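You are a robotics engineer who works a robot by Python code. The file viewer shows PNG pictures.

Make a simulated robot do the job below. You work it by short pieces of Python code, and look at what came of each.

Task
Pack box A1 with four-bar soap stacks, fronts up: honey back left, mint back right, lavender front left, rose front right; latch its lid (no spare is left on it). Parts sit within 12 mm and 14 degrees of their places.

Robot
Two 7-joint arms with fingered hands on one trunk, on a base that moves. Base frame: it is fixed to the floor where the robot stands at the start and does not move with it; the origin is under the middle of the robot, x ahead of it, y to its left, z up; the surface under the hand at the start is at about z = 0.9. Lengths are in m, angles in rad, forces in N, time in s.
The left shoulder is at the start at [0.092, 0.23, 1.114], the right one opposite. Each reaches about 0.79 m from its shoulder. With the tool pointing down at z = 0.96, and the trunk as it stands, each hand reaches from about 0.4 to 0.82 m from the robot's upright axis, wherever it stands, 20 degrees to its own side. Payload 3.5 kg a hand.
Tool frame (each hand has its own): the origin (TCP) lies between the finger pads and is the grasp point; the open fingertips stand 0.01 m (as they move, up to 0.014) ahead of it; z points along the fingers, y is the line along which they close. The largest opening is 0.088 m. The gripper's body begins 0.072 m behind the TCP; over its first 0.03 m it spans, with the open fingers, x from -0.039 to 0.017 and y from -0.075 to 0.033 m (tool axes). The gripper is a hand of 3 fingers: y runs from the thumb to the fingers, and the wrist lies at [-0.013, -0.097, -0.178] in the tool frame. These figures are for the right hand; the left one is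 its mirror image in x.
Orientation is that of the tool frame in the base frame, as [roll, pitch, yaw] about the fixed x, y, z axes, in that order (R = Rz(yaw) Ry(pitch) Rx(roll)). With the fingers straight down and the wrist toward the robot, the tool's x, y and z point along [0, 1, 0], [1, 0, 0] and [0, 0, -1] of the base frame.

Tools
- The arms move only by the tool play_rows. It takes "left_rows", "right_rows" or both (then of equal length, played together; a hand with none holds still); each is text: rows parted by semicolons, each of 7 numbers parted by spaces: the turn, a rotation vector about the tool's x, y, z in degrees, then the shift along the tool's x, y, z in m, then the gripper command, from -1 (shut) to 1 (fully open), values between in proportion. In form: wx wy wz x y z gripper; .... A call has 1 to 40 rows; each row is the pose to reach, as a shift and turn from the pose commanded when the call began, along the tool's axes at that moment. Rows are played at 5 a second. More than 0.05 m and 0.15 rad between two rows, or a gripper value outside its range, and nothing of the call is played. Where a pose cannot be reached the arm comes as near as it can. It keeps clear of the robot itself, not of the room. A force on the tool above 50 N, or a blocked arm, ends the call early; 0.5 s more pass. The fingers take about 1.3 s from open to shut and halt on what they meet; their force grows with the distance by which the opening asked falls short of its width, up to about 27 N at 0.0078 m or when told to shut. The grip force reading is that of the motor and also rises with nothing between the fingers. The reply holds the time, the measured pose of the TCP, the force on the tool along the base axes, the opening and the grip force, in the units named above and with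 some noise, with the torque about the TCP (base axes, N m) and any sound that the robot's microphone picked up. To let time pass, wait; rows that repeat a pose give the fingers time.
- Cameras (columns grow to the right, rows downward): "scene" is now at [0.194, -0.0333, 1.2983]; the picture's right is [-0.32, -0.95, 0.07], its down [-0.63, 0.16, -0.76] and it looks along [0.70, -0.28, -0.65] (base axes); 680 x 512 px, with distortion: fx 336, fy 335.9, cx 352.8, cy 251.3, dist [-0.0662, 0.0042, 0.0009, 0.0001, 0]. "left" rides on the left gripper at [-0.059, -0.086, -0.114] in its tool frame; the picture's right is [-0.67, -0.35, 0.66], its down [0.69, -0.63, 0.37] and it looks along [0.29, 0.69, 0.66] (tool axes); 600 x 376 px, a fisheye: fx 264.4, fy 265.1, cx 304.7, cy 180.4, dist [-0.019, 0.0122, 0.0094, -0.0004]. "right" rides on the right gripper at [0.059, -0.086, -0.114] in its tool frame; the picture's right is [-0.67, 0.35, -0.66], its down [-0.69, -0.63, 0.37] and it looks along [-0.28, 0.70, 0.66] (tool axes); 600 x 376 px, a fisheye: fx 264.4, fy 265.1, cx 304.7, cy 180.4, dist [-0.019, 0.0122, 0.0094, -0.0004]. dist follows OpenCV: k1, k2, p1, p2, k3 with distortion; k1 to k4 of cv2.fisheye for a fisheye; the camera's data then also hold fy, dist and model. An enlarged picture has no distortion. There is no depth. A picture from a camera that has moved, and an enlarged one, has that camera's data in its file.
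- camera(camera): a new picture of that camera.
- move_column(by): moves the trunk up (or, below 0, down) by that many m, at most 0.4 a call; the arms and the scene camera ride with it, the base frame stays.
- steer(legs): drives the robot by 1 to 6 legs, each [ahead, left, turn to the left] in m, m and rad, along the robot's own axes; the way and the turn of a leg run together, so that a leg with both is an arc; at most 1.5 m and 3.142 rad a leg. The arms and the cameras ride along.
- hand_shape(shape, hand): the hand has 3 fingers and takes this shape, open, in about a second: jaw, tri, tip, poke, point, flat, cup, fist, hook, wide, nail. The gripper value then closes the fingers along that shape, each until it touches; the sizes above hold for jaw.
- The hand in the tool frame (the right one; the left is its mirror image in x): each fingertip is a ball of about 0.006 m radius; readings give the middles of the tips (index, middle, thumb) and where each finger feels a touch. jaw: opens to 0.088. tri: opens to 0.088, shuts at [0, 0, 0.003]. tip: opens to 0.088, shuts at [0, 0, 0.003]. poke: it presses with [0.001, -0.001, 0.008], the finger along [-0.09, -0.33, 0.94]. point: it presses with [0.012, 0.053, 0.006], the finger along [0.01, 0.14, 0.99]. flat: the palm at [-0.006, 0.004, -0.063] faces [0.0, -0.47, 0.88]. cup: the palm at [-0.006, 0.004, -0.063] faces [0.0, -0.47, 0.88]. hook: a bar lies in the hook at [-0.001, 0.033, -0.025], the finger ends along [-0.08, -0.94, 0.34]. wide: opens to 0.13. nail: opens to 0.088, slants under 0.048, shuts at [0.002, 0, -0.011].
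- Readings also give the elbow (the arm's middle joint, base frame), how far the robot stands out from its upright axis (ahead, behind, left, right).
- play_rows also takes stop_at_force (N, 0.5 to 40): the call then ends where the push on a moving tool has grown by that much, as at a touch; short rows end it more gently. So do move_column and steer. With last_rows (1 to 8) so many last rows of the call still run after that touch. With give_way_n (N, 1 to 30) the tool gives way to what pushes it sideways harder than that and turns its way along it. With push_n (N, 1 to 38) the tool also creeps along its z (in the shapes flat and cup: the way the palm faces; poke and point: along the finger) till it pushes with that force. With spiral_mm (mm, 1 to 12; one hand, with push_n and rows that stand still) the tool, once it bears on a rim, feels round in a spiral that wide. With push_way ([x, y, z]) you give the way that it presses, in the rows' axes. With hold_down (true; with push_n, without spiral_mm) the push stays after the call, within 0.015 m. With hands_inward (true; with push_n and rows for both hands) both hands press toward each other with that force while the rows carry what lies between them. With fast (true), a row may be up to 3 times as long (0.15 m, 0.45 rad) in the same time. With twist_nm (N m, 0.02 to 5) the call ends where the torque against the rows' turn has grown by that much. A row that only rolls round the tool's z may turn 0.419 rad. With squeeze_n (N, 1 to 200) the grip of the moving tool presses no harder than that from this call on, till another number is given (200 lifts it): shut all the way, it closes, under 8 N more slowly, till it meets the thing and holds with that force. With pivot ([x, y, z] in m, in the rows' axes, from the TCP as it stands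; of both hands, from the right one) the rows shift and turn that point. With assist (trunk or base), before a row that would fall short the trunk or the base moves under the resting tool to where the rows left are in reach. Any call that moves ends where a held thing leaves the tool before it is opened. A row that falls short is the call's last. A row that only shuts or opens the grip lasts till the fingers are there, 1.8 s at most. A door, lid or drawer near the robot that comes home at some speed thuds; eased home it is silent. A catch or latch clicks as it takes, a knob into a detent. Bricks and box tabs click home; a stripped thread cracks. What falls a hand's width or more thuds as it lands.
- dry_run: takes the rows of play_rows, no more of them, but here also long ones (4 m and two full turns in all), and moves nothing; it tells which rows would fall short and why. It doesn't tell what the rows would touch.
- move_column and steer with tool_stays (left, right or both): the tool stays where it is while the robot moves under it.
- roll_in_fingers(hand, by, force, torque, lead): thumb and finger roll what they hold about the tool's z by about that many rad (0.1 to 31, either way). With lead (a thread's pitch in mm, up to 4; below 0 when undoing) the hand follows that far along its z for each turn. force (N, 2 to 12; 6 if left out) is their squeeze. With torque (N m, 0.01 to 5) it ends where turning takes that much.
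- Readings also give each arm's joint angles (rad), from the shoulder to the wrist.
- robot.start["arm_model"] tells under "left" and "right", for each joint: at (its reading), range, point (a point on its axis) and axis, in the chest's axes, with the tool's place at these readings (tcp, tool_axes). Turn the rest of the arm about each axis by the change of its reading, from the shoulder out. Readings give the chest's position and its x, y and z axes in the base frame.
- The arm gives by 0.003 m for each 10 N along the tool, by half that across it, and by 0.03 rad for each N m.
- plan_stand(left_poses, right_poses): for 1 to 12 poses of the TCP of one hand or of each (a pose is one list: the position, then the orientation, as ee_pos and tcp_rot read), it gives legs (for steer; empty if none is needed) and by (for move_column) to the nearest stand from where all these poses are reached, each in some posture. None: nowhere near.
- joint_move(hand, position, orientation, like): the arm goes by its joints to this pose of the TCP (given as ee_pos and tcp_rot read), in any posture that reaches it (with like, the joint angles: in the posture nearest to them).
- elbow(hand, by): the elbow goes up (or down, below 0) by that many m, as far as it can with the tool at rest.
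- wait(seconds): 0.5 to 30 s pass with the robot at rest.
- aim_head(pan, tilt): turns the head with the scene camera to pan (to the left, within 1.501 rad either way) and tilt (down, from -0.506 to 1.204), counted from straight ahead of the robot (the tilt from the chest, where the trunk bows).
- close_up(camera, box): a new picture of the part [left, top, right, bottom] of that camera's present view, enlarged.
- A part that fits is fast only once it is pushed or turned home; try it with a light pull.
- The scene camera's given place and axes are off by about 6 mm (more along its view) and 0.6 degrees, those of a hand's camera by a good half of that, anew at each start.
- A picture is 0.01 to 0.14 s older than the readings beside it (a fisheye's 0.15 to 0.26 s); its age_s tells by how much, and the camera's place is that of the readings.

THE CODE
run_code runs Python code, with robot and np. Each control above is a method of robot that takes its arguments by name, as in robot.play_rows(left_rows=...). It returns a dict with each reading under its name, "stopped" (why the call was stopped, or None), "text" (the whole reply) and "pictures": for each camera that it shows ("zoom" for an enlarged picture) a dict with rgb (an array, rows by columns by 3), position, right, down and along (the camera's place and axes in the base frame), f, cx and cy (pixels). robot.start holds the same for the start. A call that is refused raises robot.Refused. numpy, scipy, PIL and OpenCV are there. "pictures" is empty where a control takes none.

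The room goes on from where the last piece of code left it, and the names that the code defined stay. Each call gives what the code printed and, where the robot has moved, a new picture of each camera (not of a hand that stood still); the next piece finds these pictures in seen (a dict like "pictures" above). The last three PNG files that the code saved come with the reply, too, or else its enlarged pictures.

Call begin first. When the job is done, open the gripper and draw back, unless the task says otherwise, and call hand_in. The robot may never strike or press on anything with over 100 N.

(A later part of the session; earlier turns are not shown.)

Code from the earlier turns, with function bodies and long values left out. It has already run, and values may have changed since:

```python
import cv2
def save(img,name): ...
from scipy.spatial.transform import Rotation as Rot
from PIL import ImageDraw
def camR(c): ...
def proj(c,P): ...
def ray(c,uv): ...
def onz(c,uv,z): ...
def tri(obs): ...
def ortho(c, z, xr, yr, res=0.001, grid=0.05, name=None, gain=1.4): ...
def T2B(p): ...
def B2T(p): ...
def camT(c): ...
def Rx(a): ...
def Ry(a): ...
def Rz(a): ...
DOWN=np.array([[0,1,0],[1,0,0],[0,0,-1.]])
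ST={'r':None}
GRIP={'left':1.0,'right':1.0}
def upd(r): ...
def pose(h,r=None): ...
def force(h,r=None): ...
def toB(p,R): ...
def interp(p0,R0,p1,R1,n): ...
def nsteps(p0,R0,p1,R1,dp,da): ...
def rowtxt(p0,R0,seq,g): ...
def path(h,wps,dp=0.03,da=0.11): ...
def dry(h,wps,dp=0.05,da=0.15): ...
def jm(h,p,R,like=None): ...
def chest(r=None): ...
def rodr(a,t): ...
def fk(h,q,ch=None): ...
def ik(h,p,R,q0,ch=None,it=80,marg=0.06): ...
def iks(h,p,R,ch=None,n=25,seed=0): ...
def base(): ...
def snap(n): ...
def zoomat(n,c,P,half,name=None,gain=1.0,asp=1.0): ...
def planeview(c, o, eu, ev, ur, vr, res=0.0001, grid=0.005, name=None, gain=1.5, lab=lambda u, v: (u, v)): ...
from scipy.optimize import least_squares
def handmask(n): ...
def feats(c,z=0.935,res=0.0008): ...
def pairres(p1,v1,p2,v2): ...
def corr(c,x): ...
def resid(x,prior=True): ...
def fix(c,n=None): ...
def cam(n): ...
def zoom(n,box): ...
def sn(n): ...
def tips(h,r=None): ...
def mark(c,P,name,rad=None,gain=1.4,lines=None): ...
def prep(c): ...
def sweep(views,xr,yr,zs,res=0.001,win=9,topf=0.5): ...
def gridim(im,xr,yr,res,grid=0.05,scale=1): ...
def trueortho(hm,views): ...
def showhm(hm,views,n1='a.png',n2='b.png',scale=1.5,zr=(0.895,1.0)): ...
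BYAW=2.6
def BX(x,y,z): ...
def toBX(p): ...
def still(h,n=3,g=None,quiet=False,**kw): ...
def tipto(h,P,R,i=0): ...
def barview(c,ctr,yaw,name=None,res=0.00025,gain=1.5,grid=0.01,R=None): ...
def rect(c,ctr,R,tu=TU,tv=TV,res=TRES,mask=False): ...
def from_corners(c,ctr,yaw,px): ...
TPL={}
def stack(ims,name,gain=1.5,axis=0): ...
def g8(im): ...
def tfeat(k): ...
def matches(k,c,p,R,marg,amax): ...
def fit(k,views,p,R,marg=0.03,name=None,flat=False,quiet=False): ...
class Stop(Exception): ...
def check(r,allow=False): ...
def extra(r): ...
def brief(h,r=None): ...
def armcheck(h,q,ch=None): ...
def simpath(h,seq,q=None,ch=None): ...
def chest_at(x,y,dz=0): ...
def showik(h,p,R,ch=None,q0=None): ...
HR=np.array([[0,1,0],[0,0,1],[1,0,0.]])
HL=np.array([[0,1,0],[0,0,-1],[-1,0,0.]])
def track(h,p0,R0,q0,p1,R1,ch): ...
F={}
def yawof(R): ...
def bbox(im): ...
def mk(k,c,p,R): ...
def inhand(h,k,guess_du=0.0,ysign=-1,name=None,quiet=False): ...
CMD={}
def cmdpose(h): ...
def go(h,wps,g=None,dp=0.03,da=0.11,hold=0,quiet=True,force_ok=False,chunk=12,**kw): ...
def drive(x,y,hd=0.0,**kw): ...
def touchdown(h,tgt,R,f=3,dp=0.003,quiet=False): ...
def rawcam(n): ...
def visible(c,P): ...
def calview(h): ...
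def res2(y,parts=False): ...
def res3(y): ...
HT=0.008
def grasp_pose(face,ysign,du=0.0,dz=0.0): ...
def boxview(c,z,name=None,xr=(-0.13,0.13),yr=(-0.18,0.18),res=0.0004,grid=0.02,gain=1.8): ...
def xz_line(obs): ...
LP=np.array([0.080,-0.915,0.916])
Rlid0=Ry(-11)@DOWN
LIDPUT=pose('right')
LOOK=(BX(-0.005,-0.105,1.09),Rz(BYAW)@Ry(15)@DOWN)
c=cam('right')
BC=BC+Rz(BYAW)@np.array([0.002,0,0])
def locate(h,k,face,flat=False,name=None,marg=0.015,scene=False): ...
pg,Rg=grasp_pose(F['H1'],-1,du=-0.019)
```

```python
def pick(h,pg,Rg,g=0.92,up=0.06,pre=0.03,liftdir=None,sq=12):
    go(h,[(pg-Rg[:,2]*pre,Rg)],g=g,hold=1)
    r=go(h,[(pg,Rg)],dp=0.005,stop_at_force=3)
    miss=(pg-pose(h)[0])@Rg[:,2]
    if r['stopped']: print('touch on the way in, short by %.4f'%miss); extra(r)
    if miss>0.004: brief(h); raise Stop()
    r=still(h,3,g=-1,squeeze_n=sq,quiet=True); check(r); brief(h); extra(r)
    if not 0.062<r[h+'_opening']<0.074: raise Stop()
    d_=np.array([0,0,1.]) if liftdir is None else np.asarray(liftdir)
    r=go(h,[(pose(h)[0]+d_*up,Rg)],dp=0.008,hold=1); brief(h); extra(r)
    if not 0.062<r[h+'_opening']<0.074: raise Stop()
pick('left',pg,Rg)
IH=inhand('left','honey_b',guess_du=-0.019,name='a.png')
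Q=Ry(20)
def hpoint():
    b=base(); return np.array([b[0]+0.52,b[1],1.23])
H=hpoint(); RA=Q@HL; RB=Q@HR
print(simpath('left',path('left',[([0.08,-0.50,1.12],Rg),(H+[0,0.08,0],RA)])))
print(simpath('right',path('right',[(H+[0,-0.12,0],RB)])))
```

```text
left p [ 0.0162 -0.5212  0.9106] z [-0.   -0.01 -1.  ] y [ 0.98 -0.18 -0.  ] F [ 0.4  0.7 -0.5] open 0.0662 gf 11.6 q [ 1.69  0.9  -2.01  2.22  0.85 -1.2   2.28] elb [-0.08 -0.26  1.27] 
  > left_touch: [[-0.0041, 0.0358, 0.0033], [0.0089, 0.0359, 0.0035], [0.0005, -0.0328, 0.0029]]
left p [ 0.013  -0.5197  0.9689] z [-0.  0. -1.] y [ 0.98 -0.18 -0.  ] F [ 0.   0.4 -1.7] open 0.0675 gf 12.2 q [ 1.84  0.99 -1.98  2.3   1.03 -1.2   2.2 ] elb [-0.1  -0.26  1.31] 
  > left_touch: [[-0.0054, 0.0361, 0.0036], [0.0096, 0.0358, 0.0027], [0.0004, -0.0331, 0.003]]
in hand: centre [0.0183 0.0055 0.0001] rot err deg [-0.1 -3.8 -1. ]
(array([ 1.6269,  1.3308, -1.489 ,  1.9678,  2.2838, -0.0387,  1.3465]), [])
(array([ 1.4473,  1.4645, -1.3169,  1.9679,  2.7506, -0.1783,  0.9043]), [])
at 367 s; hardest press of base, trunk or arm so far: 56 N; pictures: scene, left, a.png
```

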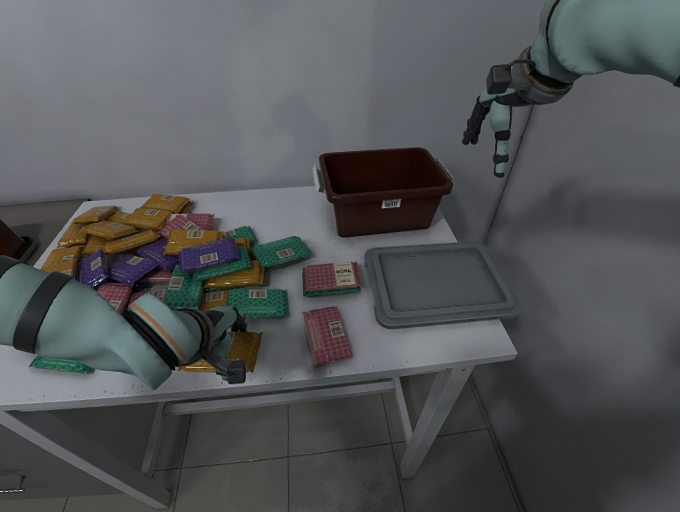

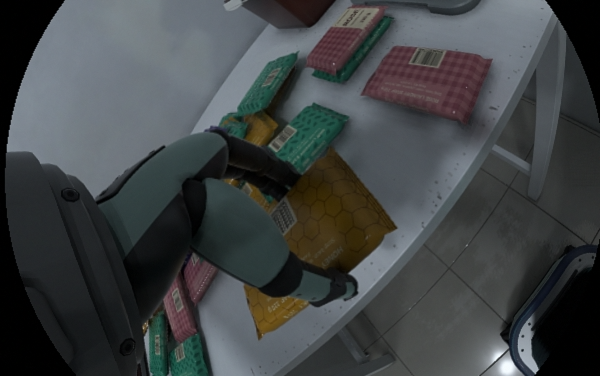

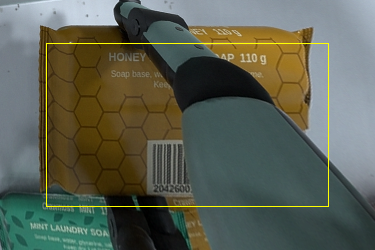

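```python
for k in ('mint_b','honey_b','rose_b'):
    TPL[k]=np.concatenate([np.repeat(TPL[k][:1],6,0),TPL[k][:-6]],0)
still('left',2,squeeze_n=18,quiet=True)
def trace(h,wps):
    q=np.array(ST['r'][h+'_joint angles']); Qs=[]
    for p,R in path(h,wps,0.04,0.15):
        q,e=ik(h,p,R,q,it=40,marg=0.02); Qs.append(np.r_[q,e])
    Qs=np.array(Qs); return 'end %s q6max %.2f q5 %.2f..%.2f q7 %.2f..%.2f e %.3f elb %s'%(Qs[-1,:7].round(2),Qs[:,5].max(),Qs[:,4].min(),Qs[:,4].max(),Qs[:,6].min(),Qs[:,6].max(),Qs[:,7].max(),fk(h,Qs[-1,:7])[2][3].round(2))
b=base()
for dx,z,a in ((0.52,1.23,20),(0.46,1.23,20),(0.46,1.28,20),(0.46,1.2,45),(0.5,1.2,60),(0.46,1.28,45),(0.42,1.25,30)):
    H=np.array([b[0]+dx,b[1],z]); print(dx,z,a)
    print('  L',trace('left',[([0.08,-0.50,1.12],Rg),(H,Ry(a)@HL)]))
    print('  R',trace('right',[(H+[0,-0.10,0],Ry(a)@HR),(H,Ry(a)@HR)]))
```

```text
0.52 1.23 20
  L end [ 1.46  1.08 -1.19  1.95  0.97 -0.35  2.73] q6max -0.13 q5 0.97..1.87 q7 1.54..2.73 e 0.000 elb [-0.12 -0.21  1.25]
  R end [ 1.91  1.16 -1.79  1.98  2.59  0.23  1.04] q6max 0.23 q5 2.03..2.59 q7 1.04..1.24 e 0.000 elb [-0.13 -1.05  1.34]
0.46 1.23 20
  L end [ 1.36  1.14 -1.07  2.19  0.82 -0.53  2.98] q6max -0.31 q5 0.82..1.77 q7 1.56..2.98 e 0.000 elb [-0.13 -0.19  1.24]
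  R end [ 2.11  1.21 -1.99  2.22  2.55  0.44  1.04] q6max 0.44 q5 2.03..2.55 q7 1.04..1.32 e 0.000 elb [-0.15 -1.05  1.38]
0.46 1.28 20
  L end [ 1.58  1.2  -1.17  2.16  0.97 -0.48  2.98] q6max -0.25 q5 0.97..1.88 q7 1.55..2.98 e 0.000 elb [-0.14 -0.2   1.29]
  R end [ 2.35  1.21 -2.13  2.19  2.49  0.35  1.3 ] q6max 0.35 q5 2.04..2.49 q7 1.23..1.38 e 0.000 elb [-0.18 -1.04  1.42]
0.46 1.2 45
  L end [ 2.3   1.06 -2.22  2.11  1.97  0.22  2.22] q6max 0.22 q5 1.13..2.07 q7 1.56..2.24 e 0.000 elb [-0.16 -0.27  1.42]
  R end [ 2.2   1.17 -2.1   2.14  2.42  0.12  1.75] q6max 0.12 q5 2.05..2.54 q7 1.26..1.75 e 0.000 elb [-0.15 -1.04  1.4 ]
0.5 1.2 60
  L end [ 1.94  1.1  -1.75  1.87  2.54 -0.35  2.01] q6max -0.35 q5 1.13..2.54 q7 1.56..2.09 e 0.000 elb [-0.13 -0.24  1.35]
  R end [ 2.    1.14 -1.85  1.9   2.68 -0.32  1.87] q6max -0.32 q5 2.06..2.82 q7 1.26..1.87 e 0.000 elb [-0.13 -1.04  1.36]
0.46 1.28 45
  L end [ 2.25  1.21 -1.9   2.05  2.22 -0.17  2.21] q6max -0.17 q5 1.13..2.29 q7 1.56..2.21 e 0.000 elb [-0.17 -0.23  1.41]
  R end [ 2.31  1.24 -1.99  2.08  2.37 -0.14  2.06] q6max -0.14 q5 2.07..2.62 q7 1.25..2.06 e 0.000 elb [-0.18 -1.05  1.42]
0.42 1.25 30
  L end [ 1.33  1.15 -0.9   2.3   1.19 -0.75  2.98] q6max -0.31 q5 1.07..1.89 q7 1.56..2.98 e 0.000 elb [-0.14 -0.19  1.24]
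  R end [ 2.55  1.14 -2.38  2.32  2.33  0.45  1.62] q6max 0.45 q5 2.05..2.35 q7 1.25..1.73 e 0.000 elb [-0.2  -1.02  1.45]
at 370 s; hardest press of base, trunk or arm so far: 56 N; pictures: scene
```

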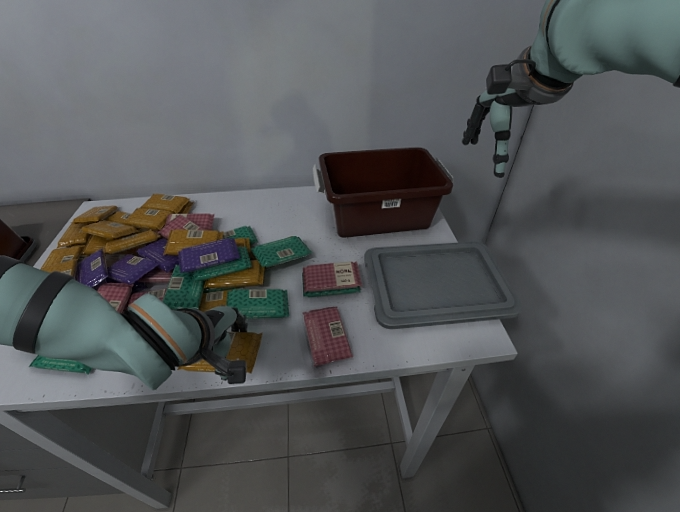

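```python
r=upd(robot.elbow(hand='right',by=-0.08)); brief('right')
Q=Ry(45); RA=Q@HL; RB=Q@HR
def hpoint():
    b=base(); return np.array([b[0]+0.52,b[1],1.27])
H=hpoint()
print('  L',trace('left',[([0.08,-0.50,1.12],Rg),(H,RA)]))
print('  R',trace('right',[(H+[0,-0.10,0],RB),(H,RB)]))
go('right',[(H+[0,-0.13,0],RB)],g=1.0,quiet=False)
go('left',[([0.08,-0.50,1.12],Rg),(H,RA)],hold=1,quiet=False)
upd(robot.aim_head(pan=0.0,tilt=0.55))
IH=inhand('left','honey_b',guess_du=-0.019,name='a.png')
```

```text
right p [ 0.1308 -0.9042  1.2153] z [ 0. -0. -1.] y [ 1. -0.  0.] F [ 0.8 -0.4  0.1] open 0.0817 gf 0.1 q [ 1.61  1.36 -1.04  1.79  1.92 -1.7   1.36] elb [-0.17 -1.11  1.31] 
  L end [ 2.05  1.12 -1.74  1.82  2.46 -0.3   1.93] q6max -0.30 q5 1.12..2.46 q7 1.53..2.09 e 0.000 elb [-0.14 -0.24  1.37]
  R end [ 1.58  1.12 -1.12  1.84  1.93 -0.67  2.46] q6max -0.67 q5 1.93..2.35 q7 1.41..2.46 e 0.000 elb [-0.11 -1.06  1.28]
right p [ 0.1176 -0.7708  1.2724] z [0. 1. 0.] y [ 0.71 -0.   -0.71] F [0.5 0.1 0.2] open 0.0817 gf 0.1 q [ 1.34  1.4  -0.9   1.83  2.39 -0.82  2.01] elb [-0.18 -1.12  1.27] 
  > left_touch: [[-0.005, 0.036, 0.0028], [0.0083, 0.0359, 0.0029], [0.0, -0.0327, 0.0019]]
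left p [ 0.118  -0.6444  1.2696] z [-0. -1.  0.] y [ 0.71 -0.   -0.71] F [-0.1 -0.2 -0.9] open 0.0643 gf 18.0 q [ 2.03  1.13 -1.72  1.83  2.41 -0.31  1.98] elb [-0.14 -0.24  1.37] 
  > left_touch: [[-0.005, 0.0355, 0.0018], [0.0093, 0.0359, 0.0027], [0.0001, -0.0332, 0.0031]]
in hand: centre [ 0.0195  0.0015 -0.0013] rot err deg [-0.2 -6.  -0.9]
at 387 s; hardest press of base, trunk or arm so far: 56 N; pictures: scene, right, left, a.png
```

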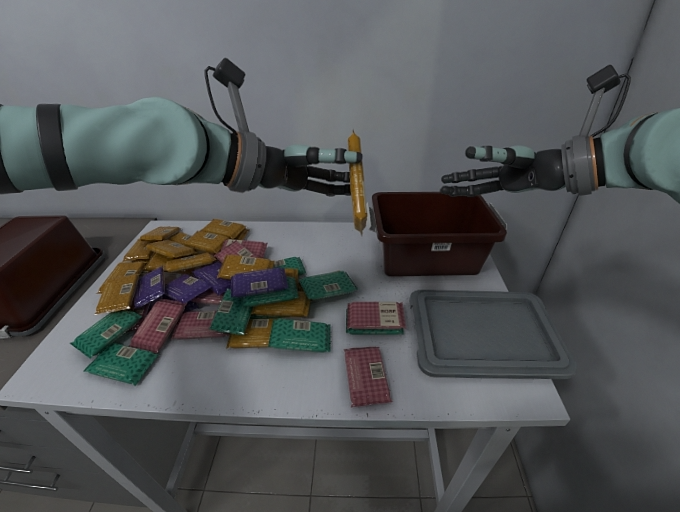

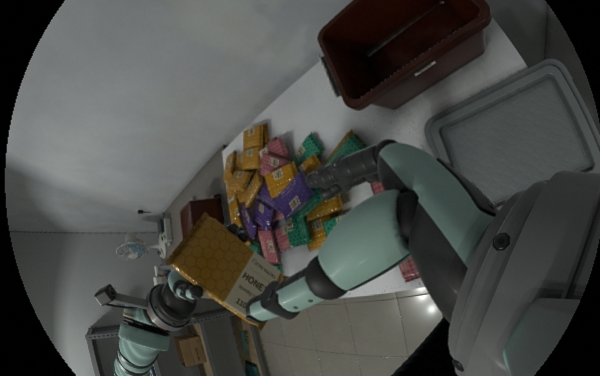

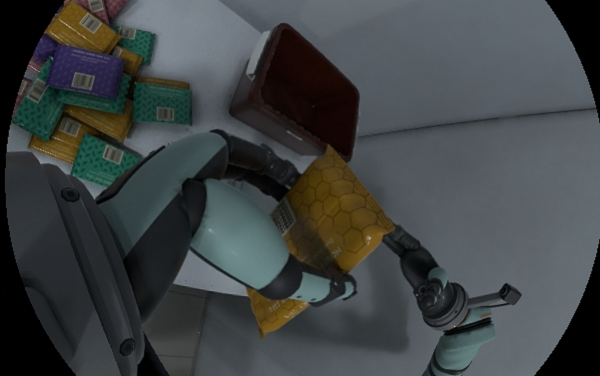

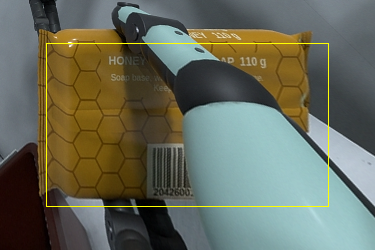

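```python
def barworld(h,ih,back=True):
    p,R=pose(h); ctr=p+R@ih[0]; Rf=R@ih[1]
    return ctr,(Rf@np.diag([1,-1,-1]) if back else Rf)   # centre, front frame
def outline(ctr,Rb,dz=0.0,L=0.0565,W=0.034):
    return [ctr+Rb@np.array([a*L,b*W,dz]) for a,b in ((1,1),(1,-1),(-1,-1),(-1,1),(1,1))]
ctr,Rb=barworld('left',IH); print(ctr,Rb)
c=cam('scene'); z=zoomat('scene',c,ctr,65); mark(z,tips('left'),'a.png',0.006,lines=[outline(ctr,Rb,0.008,0.049),outline(ctr,Rb,-0.008,0.049)])
go('right',[(H+[0,-0.11,0]-RB[:,0]*0.06,RB)],hold=1,quiet=False)
c=cam('right'); zf=zoomat('right',c,ctr,110)
im=rect(zf,ctr+Rb[:,2]*HT,Rb,0.075,0.05,0.0004); cv2.rectangle(im,(46,44),(329,206),(255,255,0),1); save(np.clip(im*1.5,0,255),'b.png')
```

```text
[ 0.1053 -0.6425  1.2548] [[-0.7153  0.6952  0.0701]
 [-0.0998 -0.0024 -0.995 ]
 [-0.6916 -0.7188  0.0711]]
right p [ 0.0734 -0.7535  1.2282] z [0. 1. 0.] y [ 0.71 -0.   -0.7 ] F [-0.7  1.1 -0.1] open 0.0817 gf 0.0 q [ 1.26  1.48 -0.95  2.07  2.2  -0.61  2.08] elb [-0.2  -1.14  1.26] 
  > left_touch: [[-0.0052, 0.0354, 0.0023], [0.0089, 0.0364, 0.0033], [-0.0001, -0.0339, 0.0035]]
at 392 s; hardest press of base, trunk or arm so far: 56 N; pictures: scene, right, a.png, b.png
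```

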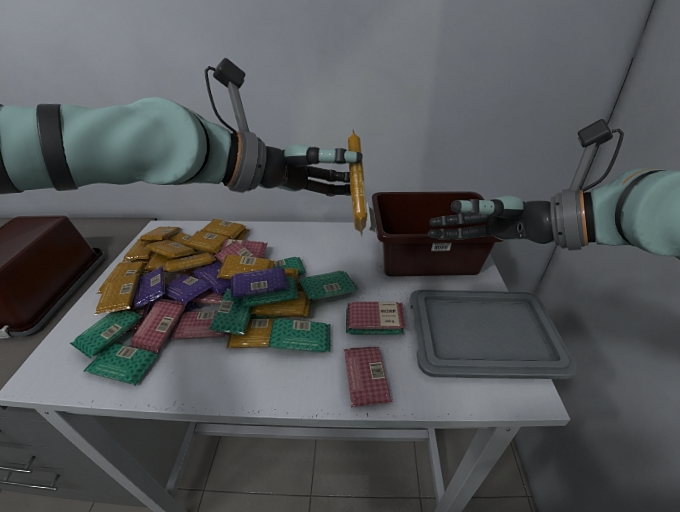

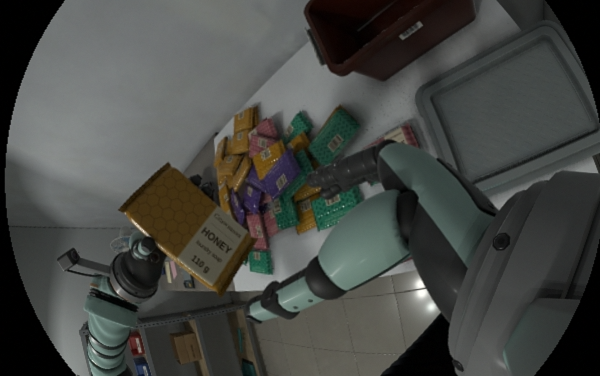

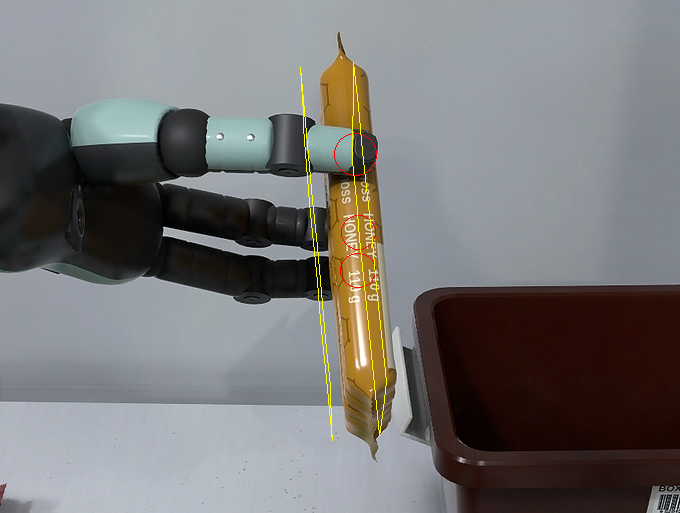

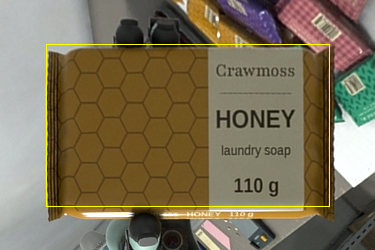

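```python
def mkfront(k,z,ctr,Rb):
    f=fit('rose_f',[z],ctr+Rb[:,2]*HT,Rb,marg=0.012)
    p=ctr+Rb[:,2]*HT
    # keep the known plane, take only the in-plane shift
    v=ray(z,proj(z,f[0]+f[1][:,0]*0.027))[0]; t=((p-z['position'])@Rb[:,2])/(v@Rb[:,2]); P=z['position']+v*t-Rb[:,0]*0.027
    print('front shift',Rb.T@(P-p)); TPL[k]=rect(z,P,Rb)
def bar_from_A(ih,zc=0.0025):
    p,R=pose('left'); Rr=ih[1]; n=Rr[:,2]; u=Rr[:,0]*np.sign(Rr[0,0])
    ctr=np.array([0,0.001,zc])+u*ih[0][0]
    return p+R@ctr, R@Rr@np.diag([1,-1,-1])
ctr,Rb=bar_from_A(IH); mkfront('honey_f',zf,ctr,Rb)
def Bpose(ctr,Rb,du,ysign=1):
    z=-Rb[:,2]; y=Rb[:,1]*ysign; x=np.cross(y,z); return ctr+x*du-z*0.003-y*0.0005, np.stack([x,y,z],1)
pB,RBg=Bpose(ctr,Rb,-0.016)
go('right',[(pB-RBg[:,2]*0.05,RBg),(pB-RBg[:,2]*0.025,RBg)],hold=1)
go('right',[(pB,RBg)],dp=0.005,stop_at_force=3,quiet=False)
c=cam('scene'); z=zoomat('scene',c,ctr,65); mark(z,np.r_[tips('left'),tips('right')],'a.png',0.006,lines=[outline(ctr,Rb,0.008,0.049),outline(ctr,Rb,-0.008,0.049)])
```

```text
rose_f face [ 0.104  -0.656   1.2577] yaw -173.5 n [ 0.07  -0.997  0.045] matches [170] rms mm 0.05
front shift [-0.0004 -0.002   0.    ]
right p [ 0.0923 -0.6544  1.2459] z [-0.07  0.99 -0.08] y [ 0.7  -0.01 -0.72] F [ 0.5  0.1 -0.4] open 0.0817 gf 0.0 q [ 1.55  1.17 -1.1   1.92  2.01 -0.75  2.39] elb [-0.12 -1.07  1.28] 
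  > left_touch: [[-0.0047, 0.0354, 0.0031], [0.0092, 0.0359, 0.0028], [-0.0005, -0.0335, 0.0026]]
at 399 s; hardest press of base, trunk or arm so far: 56 N; pictures: scene, right, a.png
```

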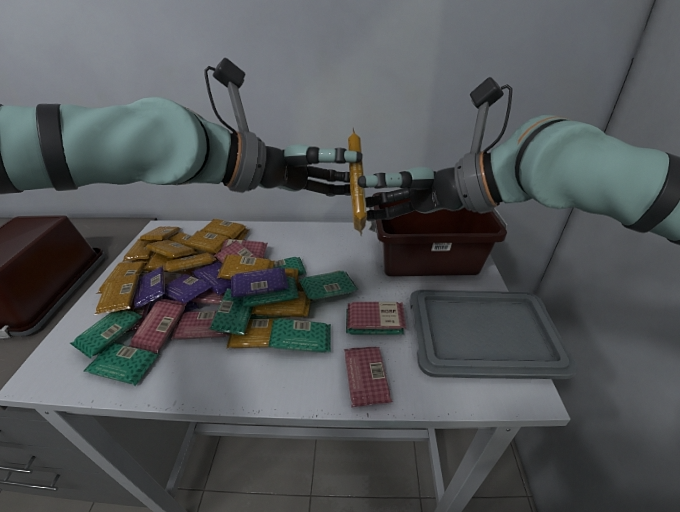

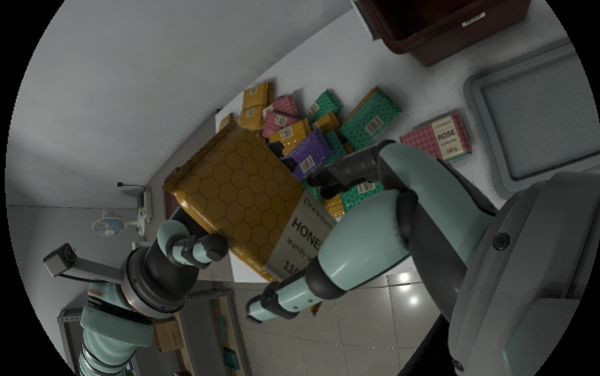

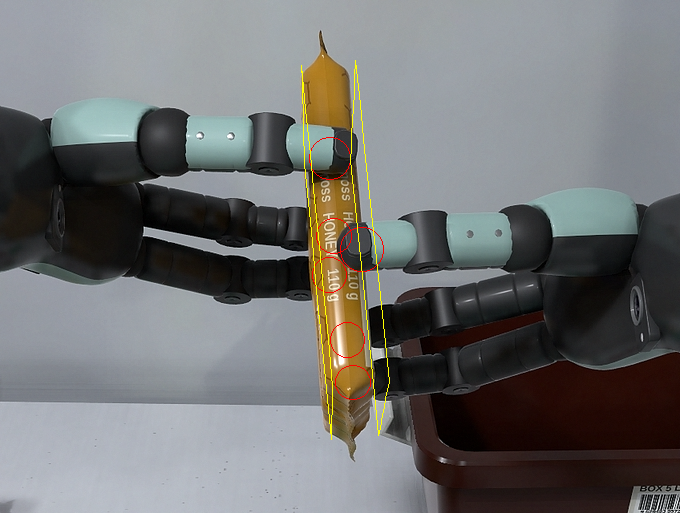

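```python
print((tips('left')-ctr)@Rb); print((tips('right')-ctr)@Rb); print((z['position']-ctr)@Rb)
def sideview(z,ctr,Rb,name=None):
    # thumb-side face: horizontal = -n (toward the left hand is left), vertical = -u
    I=planeview(z,ctr-Rb[:,1]*0.033,Rb[:,2],-Rb[:,0],(-0.04,0.04),(-0.07,0.07),res=0.0003,grid=None,gain=1.5)
    D=ImageDraw.Draw(I)
    for n_ in (-0.008,0.008): D.line([((n_+0.04)/0.0003,0),((n_+0.04)/0.0003,I.height)],fill=(255,255,0))
    if name: I.save(name)
    return I
sideview(z,ctr,Rb,'a.png')
```

```text
[[-0.0237  0.0378 -0.0002]
 [-0.0097  0.0376 -0.003 ]
 [-0.0174 -0.038  -0.0025]]
[[ 0.0114  0.0464  0.0014]
 [ 0.0263  0.0483  0.0018]
 [ 0.016  -0.0513  0.0031]]
[ 0.1457 -0.393  -0.0199]
at 399 s; hardest press of base, trunk or arm so far: 56 N; pictures: a.png
```

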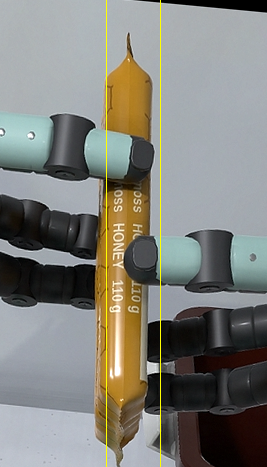

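```python
HUE={'honey':19,'mint':81,'lavender':127,'rose':171}
def edge_fit(scent,ctr,Rb,name=None):
    c=cam('scene'); z=zoomat('scene',c,ctr,65)
    res=0.0003; im=np.array(planeview(z,ctr-Rb[:,1]*0.033,Rb[:,2],-Rb[:,0],(-0.04,0.04),(-0.07,0.07),res=res,grid=None,gain=1.0))
    h=cv2.cvtColor(cv2.GaussianBlur(im,(0,0),1.0),cv2.COLOR_RGB2HSV).astype(int)
    m=((np.abs((h[...,0]-HUE[scent]+90)%180-90)<12)&(h[...,1]>70)&(h[...,2]>35)).astype(np.uint8)
    m=cv2.morphologyEx(m,cv2.MORPH_CLOSE,np.ones((3,13))); P=[]
    for row in range(int(0.028/res),int(0.105/res),2):
        d_=np.diff(np.r_[0,m[row],0]); s=np.where(d_==1)[0]; e=np.where(d_==-1)[0]
        for a,b in zip(s,e):
            mid=(a+b)/2*res-0.04
            if 0.012<(b-a)*res<0.0185 and abs(mid)<0.011: P.append((row*res-0.07,mid))
    P=np.array(P); out=None
    if len(P)>12:
        s=least_squares(lambda x:np.r_[(x[0]+x[1]*P[:,0]-P[:,1])/0.0006,x[1]/0.01],[0,0],loss='soft_l1').x; out=s
    I=np.ascontiguousarray(np.clip(im*1.5,0,255).astype(np.uint8))
    if out is not None:
        for o in (-0.008,0.008): cv2.line(I,(int((out[0]-0.07*out[1]+o+0.04)/res),0),(int((out[0]+0.07*out[1]+o+0.04)/res),I.shape[0]),(255,255,0),1)
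    if name: save(I,name)
    print('edge fit',out,len(P))
    if out is None: return None
    return ctr+Rb[:,2]*out[0], Rb@Rot.from_rotvec([0,-out[1],0]).as_matrix()
ctr2,Rb2=edge_fit('honey',ctr,Rb,'a.png')
pB,RBg=Bpose(ctr2,Rb2,-0.016)
go('right',[(pB,RBg)],dp=0.005,hold=1); print((tips('right')-ctr2)@Rb2)
r=still('right',3,g=-1,squeeze_n=18); brief('left')
if 0.060<r['right_opening']<0.074:
    still('left',4,g=1.0)
    p,R=pose('left'); go('left',[(p-R[:,2]*0.03,R)],dp=0.008); go('left',[(p-R[:,2]*0.12,R)])
    IHB=inhand('right','honey_f',guess_du=-0.016,ysign=1,name='b.png'); brief('right'); extra(ST['r'])
```

```text
edge fit None 0
Traceback (most recent call last):
  File "code66", line 24, in <module>
    ctr2,Rb2=edge_fit('honey',ctr,Rb,'a.png')
    ^^^^^^^^
TypeError: cannot unpack non-iterable NoneType object
at 402 s; hardest press of base, trunk or arm so far: 56 N; pictures: a.png
```

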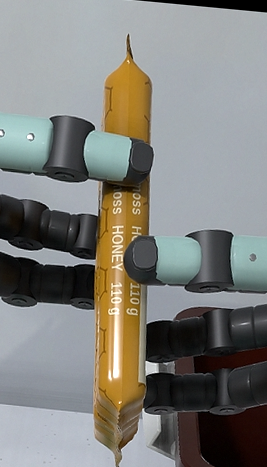

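```python
def edge_fit(scent,ctr,Rb,name=None):
    c=cam('scene'); z=zoomat('scene',c,ctr,65)
    res=0.0003; im=np.array(planeview(z,ctr-Rb[:,1]*0.033,Rb[:,2],-Rb[:,0],(-0.04,0.04),(-0.07,0.07),res=res,grid=None,gain=1.0))
    h=cv2.cvtColor(cv2.GaussianBlur(im,(0,0),1.0),cv2.COLOR_RGB2HSV).astype(int)
    m=((np.abs((h[...,0]-HUE[scent]+90)%180-90)<12)&(h[...,1]>70)&(h[...,2]>35)).astype(np.uint8)
    m=cv2.morphologyEx(m,cv2.MORPH_CLOSE,np.ones((3,13))).astype(int); P=[]
    for row in range(int(0.028/res),int(0.105/res),2):
        d_=np.diff(np.r_[0,m[row],0]); s=np.where(d_==1)[0]; e=np.where(d_==-1)[0]
        for a,b in zip(s,e):
            mid=(a+b)/2*res-0.04
            if 0.012<(b-a)*res<0.0185 and abs(mid)<0.011: P.append((row*res-0.07,mid))
    P=np.array(P); out=None
    if len(P)>12:
        out=least_squares(lambda x:np.r_[(x[0]+x[1]*P[:,0]-P[:,1])/0.0006,x[1]/0.01],[0,0],loss='soft_l1',x_scale=[0.001,0.02]).x
    I=np.ascontiguousarray(np.clip(im*1.5,0,255).astype(np.uint8))
    if out is not None:
        for o in (-0.008,0.008): cv2.line(I,(int((out[0]-0.07*out[1]+o+0.04)/res),0),(int((out[0]+0.07*out[1]+o+0.04)/res),I.shape[0]),(255,255,0),1)
    if name: save(I,name)
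    print('edge fit',out,len(P))
    if out is None: raise Stop()
    return ctr+Rb[:,2]*out[0], Rb@Rot.from_rotvec([0,-out[1],0]).as_matrix()
ctr2,Rb2=edge_fit('honey',ctr,Rb,'a.png')
pB,RBg=Bpose(ctr2,Rb2,-0.016)
go('right',[(pB,RBg)],dp=0.005,hold=1); print((tips('right')-ctr2)@Rb2)
r=still('right',3,g=-1,squeeze_n=18); brief('left')
if 0.060<r['right_opening']<0.074:
    still('left',4,g=1.0)
    p,R=pose('left'); go('left',[(p-R[:,2]*0.03,R)],dp=0.008); go('left',[(p-R[:,2]*0.12,R)])
    IHB=inhand('right','honey_f',guess_du=-0.016,ysign=1,name='b.png'); brief('right'); extra(ST['r'])
```

```text
edge fit [-0.0032 -0.0429] 81
[[ 0.0124  0.046  -0.001 ]
 [ 0.0273  0.0478 -0.0006]
 [ 0.0167 -0.0517  0.0009]]
right p [ 0.0909 -0.6485  1.2453] z [-0.04  1.   -0.04] y [ 0.69 -0.   -0.72] F [ 0.  -0.2 -0.5] open 0.0668 gf 17.8 q [ 1.55  1.17 -1.12  1.96  1.92 -0.69  2.48] elb [-0.12 -1.07  1.28] 
  > left_touch: [[-0.005, 0.0363, 0.0033], [0.0089, 0.0355, 0.0029], [-0.0007, -0.0329, 0.0029]]
  > right_touch: [[0.005, 0.0359, -0.0018], [-0.01, 0.0373, 0.0032], [-0.0005, -0.0322, 0.0027]]
left p [ 0.1161 -0.6418  1.269 ] z [-0.01 -1.    0.  ] y [ 0.71 -0.   -0.71] F [-1.1  0.3 -1.5] open 0.0622 gf 17.3 q [ 2.03  1.13 -1.72  1.83  2.42 -0.31  1.98] elb [-0.14 -0.24  1.37] 
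left p [ 0.1177 -0.6433  1.2686] z [-0.01 -1.    0.  ] y [ 0.71 -0.   -0.71] F [-0.7 -0.5  0.1] open 0.0812 gf 0.1 q [ 2.04  1.13 -1.72  1.83  2.41 -0.31  1.98] elb [-0.14 -0.24  1.37] 
  > right_touch: [[0.0055, 0.038, -0.0016], [-0.0093, 0.0378, 0.0032], [-0.0005, -0.0306, 0.0019]]
in hand: centre [0.0168 0.0024 0.002 ] rot err deg [ 0.2 -1.9  0. ]
right p [ 0.0906 -0.6485  1.2459] z [-0.04  1.   -0.04] y [ 0.69 -0.   -0.72] F [-0.3  0.1 -0.1] open 0.0661 gf 18.1 q [ 1.55  1.17 -1.12  1.96  1.92 -0.69  2.48] elb [-0.12 -1.07  1.28] 
  > right_touch: [[0.005, 0.0384, -0.0018], [-0.0104, 0.0381, 0.0032], [-0.0011, -0.0309, 0.0028]]
at 419 s; hardest press of base, trunk or arm so far: 56 N; pictures: scene, right, left, a.png, b.png
```

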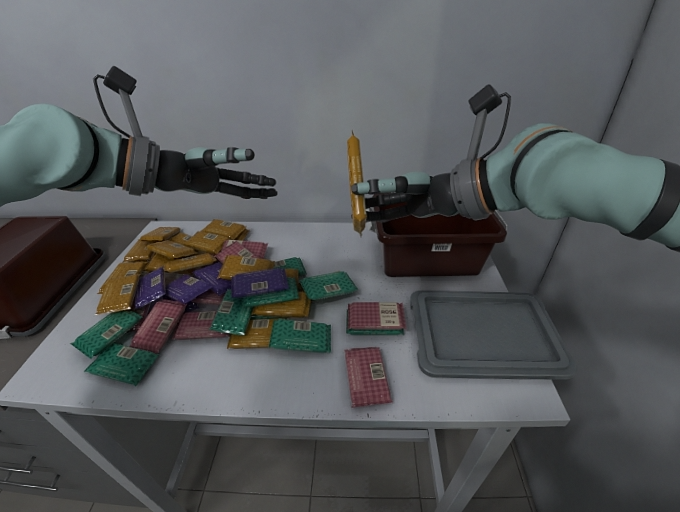

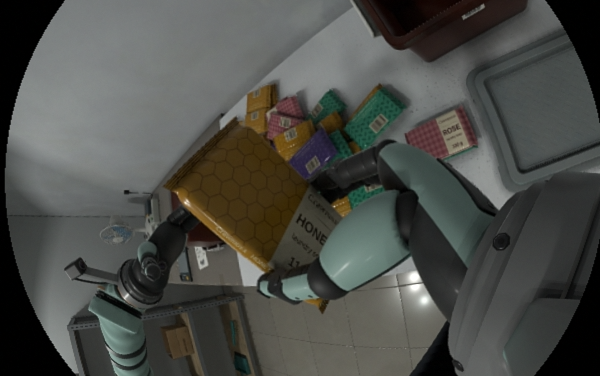

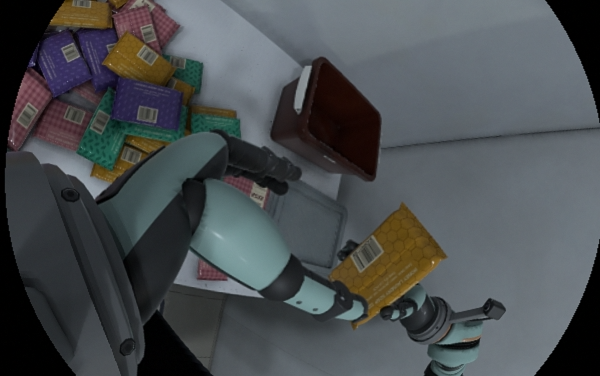

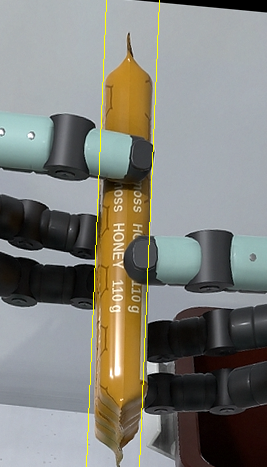

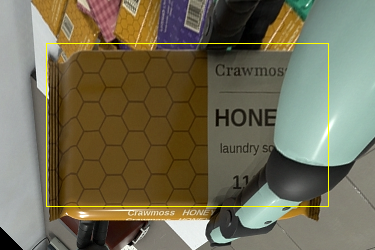

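```python
FLOOR=0.903
def parkL():
    b=base(); go('left',[([b[0]+0.50,b[1]+0.27,1.2],Rz(-20)@DOWN)])
def toolfor(ih,bx,by,z,tilt,yaw=0.0):
    ft=np.array(ST['r']['right_fingertips']); yc=(ft[:2,1].mean()+ft[2,1])/2
    Rrel=ih[1]; Rwant=Rz(BYAW+yaw)@Ry(tilt)@Rz(-90)
    rv=Rot.from_matrix(Rrel@(DOWN.T@Rz(-90)).T).as_rotvec(); rv[0]=0
    R=Rz(BYAW+yaw)@Ry(tilt)@DOWN@Rot.from_rotvec(-rv).as_matrix()
    off=np.array([ih[0][0],yc,0.003-rv[1]*ih[0][0]])
    return BX(bx,by,z)-R@off,R,yc
parkL()
b=base(); go('right',[([b[0]+0.55,-0.80,1.20],Rz(BYAW)@DOWN)])
drive(-0.25,-0.64)
p,R,yc=toolfor(IHB,0.022,0.058,1.075,4); go('right',[(p+[0,0,0.04],R),(p,R)],hold=1,quiet=False)
IHB=inhand('right','honey_f',guess_du=-0.016,ysign=1); print(yc)
c=cam('right')
def rimlines(z=1.036,a=0.092,b=0.131): return [BX(a,b,z),BX(a,-b,z),BX(-a,-b,z),BX(-a,b,z),BX(a,b,z)]
mark(c,None,'a.png',gain=2,lines=[rimlines(),rimlines(FLOOR,0.0785,0.12)])
```

```text
base [-0.2508 -0.6403  0.0113] None [0.61, 0.25, 0.558, 0.474]
  > right_touch: [[0.0044, 0.0376, -0.0002], [-0.0083, 0.0381, 0.0035], [0.0009, -0.0318, 0.0041]]
right p [ 0.4432 -0.7911  1.0802] z [-0.07  0.03 -1.  ] y [ 1.    0.05 -0.07] F [ 0.2 -0.3 -0.3] open 0.0637 gf 19.0 q [ 1.58  0.68 -1.21  0.92  1.67 -1.34  0.97] elb [ 0.1  -0.95  1.24] 
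  > right_touch: [[0.0053, 0.038, 0.0001], [-0.0083, 0.0389, 0.0028], [-0.0002, -0.0297, 0.003]]
in hand: centre [0.0154 0.0012 0.0013] rot err deg [-0.6 -1.7  0.9]
0.0034500000000000017
at 439 s; hardest press of base, trunk or arm so far: 56 N; pictures: scene, right, left, a.png
```

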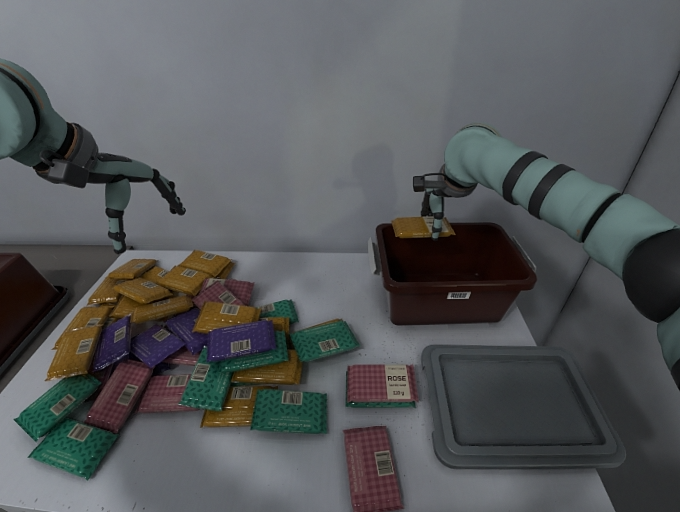

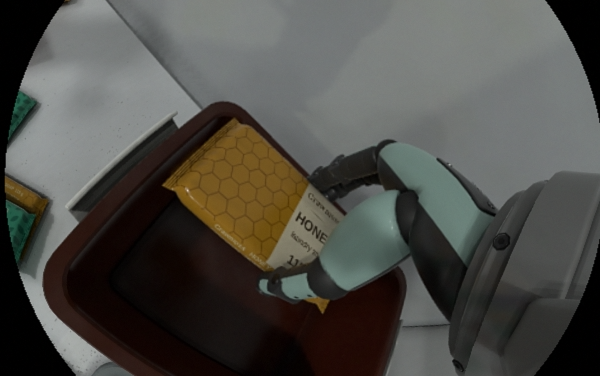

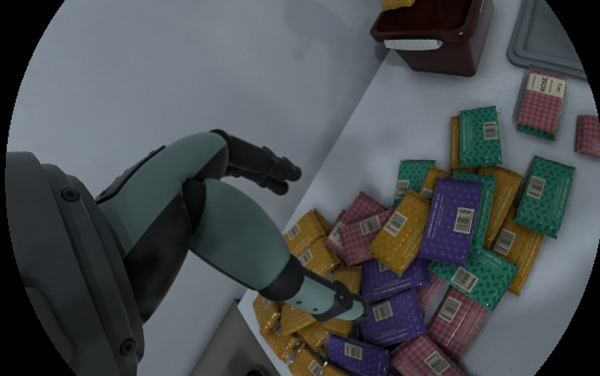

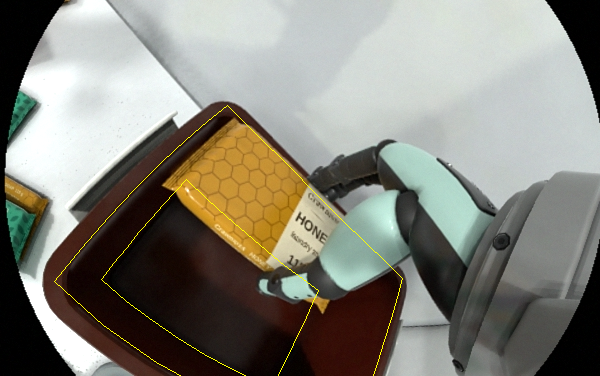

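```python
p,R,yc=toolfor(IHB,0.022,0.057,FLOOR+HT+0.0025,4)
go('right',[(p+[0,0,0.08],R)],dp=0.02,hold=1)
go('right',[(p+[0,0,0.02],R)],dp=0.005,stop_at_force=4,quiet=False)
upd(robot.aim_head(pan=-0.25,tilt=0.6))
c=cam('scene'); z=zoomat('scene',c,BX(0,0,1.05),90,'a.png',1.8,asp=1.33)
print(toBX(fk('right',ST['r']['right_joint angles'])[2]))
```

```text
right p [ 0.4417 -0.7928  0.9385] z [-0.07  0.03 -1.  ] y [ 1.    0.06 -0.07] F [-1.1  0.6 -0.4] open 0.0638 gf 18.0 q [ 1.38  0.57 -1.27  0.83  1.48 -1.05  0.88] elb [ 0.1  -0.94  1.17] 
  > right_touch: [[0.0049, 0.0376, -0.0001], [-0.0094, 0.0383, 0.0034], [0.0003, -0.03, 0.0025]]
[[-0.6379  0.0552  1.2104]
 [-0.6193 -0.0081  1.2245]
 [-0.5358 -0.0392  1.2096]
 [-0.3312 -0.0846  1.1732]
 [-0.2382 -0.0679  1.1564]
 [-0.0687  0.0222  1.1256]
 [-0.0387  0.0241  1.0795]]
at 448 s; hardest press of base, trunk or arm so far: 56 N; pictures: scene, right, a.png
```

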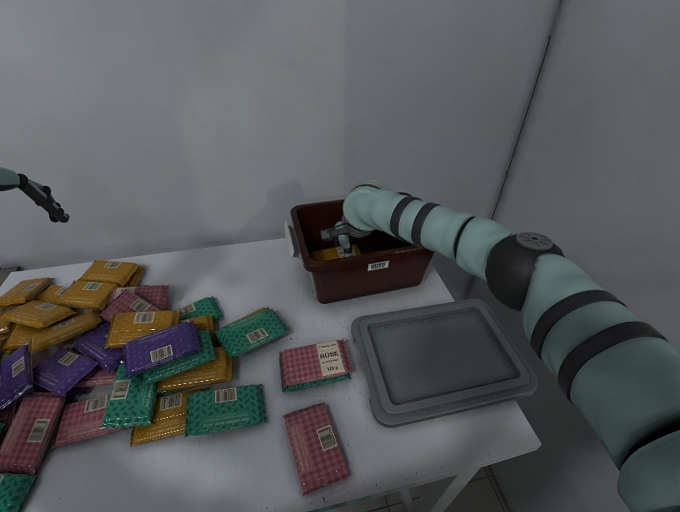

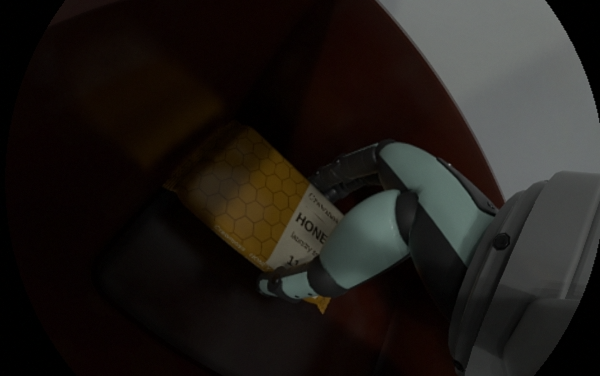

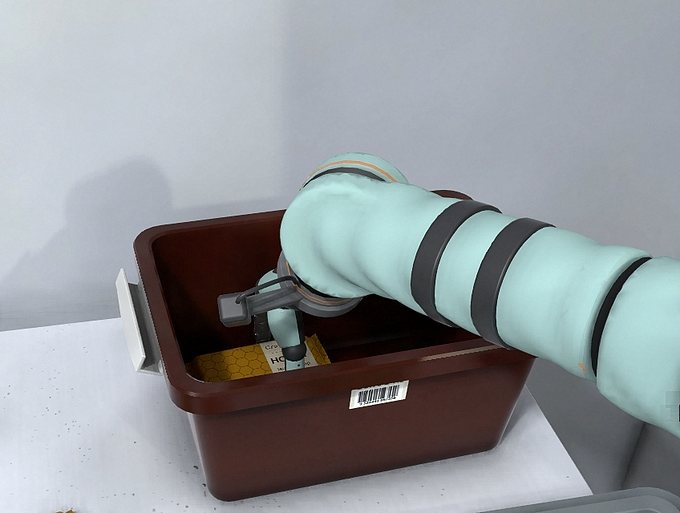

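```python
r=touchdown('right',p-[0,0,0.006],R,f=3,dp=0.002); print(toBX(tips('right')))
pp,_=pose('right')
go('right',[(pp+R[:,1]*yc*0.7+[0,0,0.001],R)],g=0.68,hold=3,quiet=False)
go('right',[(pp+R[:,1]*yc*0.7+[0,0,0.03],R)],dp=0.006,stop_at_force=4,quiet=False)
def seebar(k,bx,by,ztop,name=None,quiet=False):
    c=cam('right'); P=BX(bx,by,ztop); half=np.clip(0.085*c['f']/np.linalg.norm(P-c['position']),45,150)
    f=fit(k,[zoomat('right',c,P,half)],P,Rz(BYAW-90),marg=0.02,name=name,quiet=True)
    if f is None: return None
    q=toBX(f[0]); v=f[0]-c['position']; q2=toBX(c['position']+v*(ztop-c['position'][2])/v[2]); n=f[1][:,2]@Rz(BYAW)
    print(k,'box xy',q.round(4),'at nominal z',q2[:2].round(4),'yaw %.1f'%(yawof(f[1])+90-BYAW),'tilt',np.degrees(n[:2]).round(1))
    return q,yawof(f[1])+90-BYAW,n,q2
sb=seebar('honey_f',0.022,0.057,FLOOR+0.016,'a.png')
```

```text
right p [ 0.4423 -0.7918  0.9162] z [-0.07  0.03 -1.  ] y [ 1.    0.06 -0.07] F [ 1.  -0.   0.1] open 0.0676 gf 18.6 q [ 1.35  0.54 -1.27  0.79  1.45 -1.    0.86] elb [ 0.1  -0.93  1.16] STOP stopped in row 15 (right hand): the force on the tool changed by as much as was asked; the
  > right_touch: [[0.0056, 0.0382, -0.0003], [-0.0104, 0.039, 0.0039], [0.0001, -0.0297, 0.0035]]
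[[ 0.0599  0.0466  0.91  ]
 [ 0.06    0.0325  0.9099]
 [-0.0158  0.0412  0.9157]]
right p [ 0.4437 -0.7911  0.9167] z [-0.07  0.03 -1.  ] y [ 1.    0.06 -0.07] F [-0.9  0.2 -0.2] open 0.0713 gf 0.0 q [ 1.36  0.53 -1.27  0.76  1.45 -1.    0.86] elb [ 0.1  -0.92  1.16] 
  > right_touch: [[0.0055, 0.0372, 0.0039], [-0.0096, 0.0599, -0.0344], [0.0003, -0.031, 0.0025]]
right p [ 0.4458 -0.793   0.9473] z [-0.08  0.03 -1.  ] y [ 1.    0.06 -0.07] F [-0.2 -0.   0.4] open 0.0732 gf 0.2 q [ 1.39  0.56 -1.24  0.8   1.49 -1.07  0.86] elb [ 0.1  -0.93  1.18] 
honey_f box xy [0.019 0.058 0.921] at nominal z [0.02   0.0575] yaw 0.2 tilt [-0.2  0.2]
at 459 s; hardest press of base, trunk or arm so far: 56 N; pictures: scene, right, a.png
```

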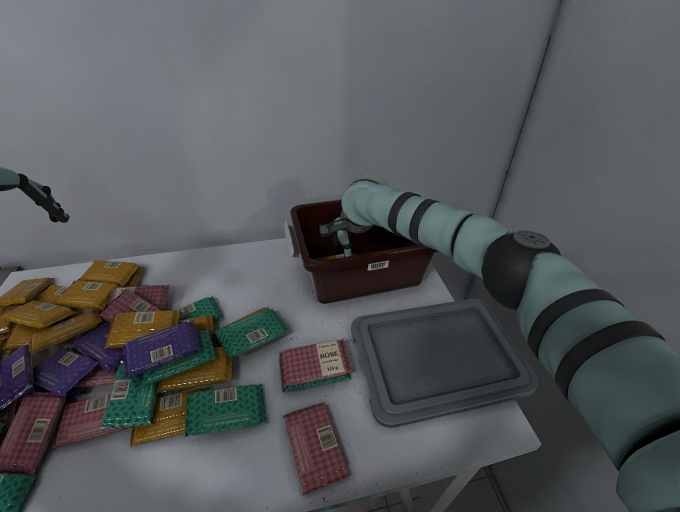

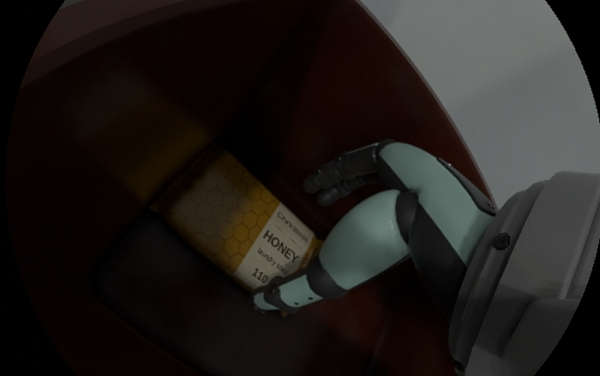

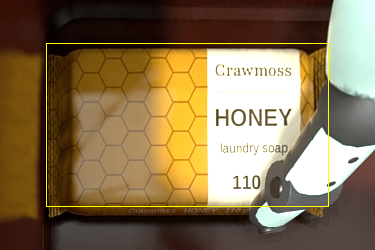

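```python
def drag(cur,tgt,ztop,dyaw=0.0,tilt=0.0,n=3.0,dyoff=-0.006,dxoff=0.0,g=-0.35,k=None):
    R=Rz(BYAW)@Ry(tilt)@DOWN; p=BX(cur[0]+dxoff,cur[1]+dyoff,ztop+0.0102)
    go('right',[(p+[0,0,0.012],R)],g=g,dp=0.008,hold=4)
    r=touchdown('right',p-[0,0,0.005],R,f=2.5,dp=0.002,quiet=True); p0,R0=pose('right'); print('top at %.4f'%(p0[2]-0.0102),r['stopped'] is not None)
    if not r['stopped']: raise Stop()
    dv=Rz(BYAW)@np.array([tgt[0]-cur[0],tgt[1]-cur[1],0]); ctr=BX(cur[0],cur[1],p0[2])
    p1=ctr+dv+Rz(dyaw)@(p0-ctr); R1=Rz(dyaw)@R0
    seq=[(p0,R0)]*3+interp(p0,R0,p1,R1,nsteps(p0,R0,p1,R1,0.0025,0.02))+[(p1,R1)]*2
    r=upd(robot.play_rows(right_rows=rowtxt(p0,R0,seq,GRIP['right']),push_n=n)); CMD.clear(); check(r); brief('right'); extra(r)
    pp,RR=pose('right'); go('right',[(pp+[0,0,0.03],RR)],dp=0.008,hold=1)
drag((0.020,0.058),(0.0415,0.059),FLOOR+0.016)
sb=seebar('honey_f',0.04,0.058,FLOOR+0.016,'a.png')
```

```text
top at 0.9183 True
right p [ 0.4636 -0.7796  0.9284] z [-0.  0. -1.] y [ 1.    0.04 -0.  ] F [-1.4  0.3  4. ] open 0.0278 gf 0.1 q [ 1.39  0.44 -1.25  0.64  1.38 -0.96  0.84] elb [ 0.1  -0.9   1.16] 
  > right_touch: [-, -, [0.003, -0.0242, 0.0104]]
honey_f box xy [0.0262 0.0581 0.9202] at nominal z [0.0267 0.0577] yaw -0.0 tilt [-0.4 -0. ]
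at 471 s; hardest press of base, trunk or arm so far: 56 N; pictures: scene, right, a.png
```

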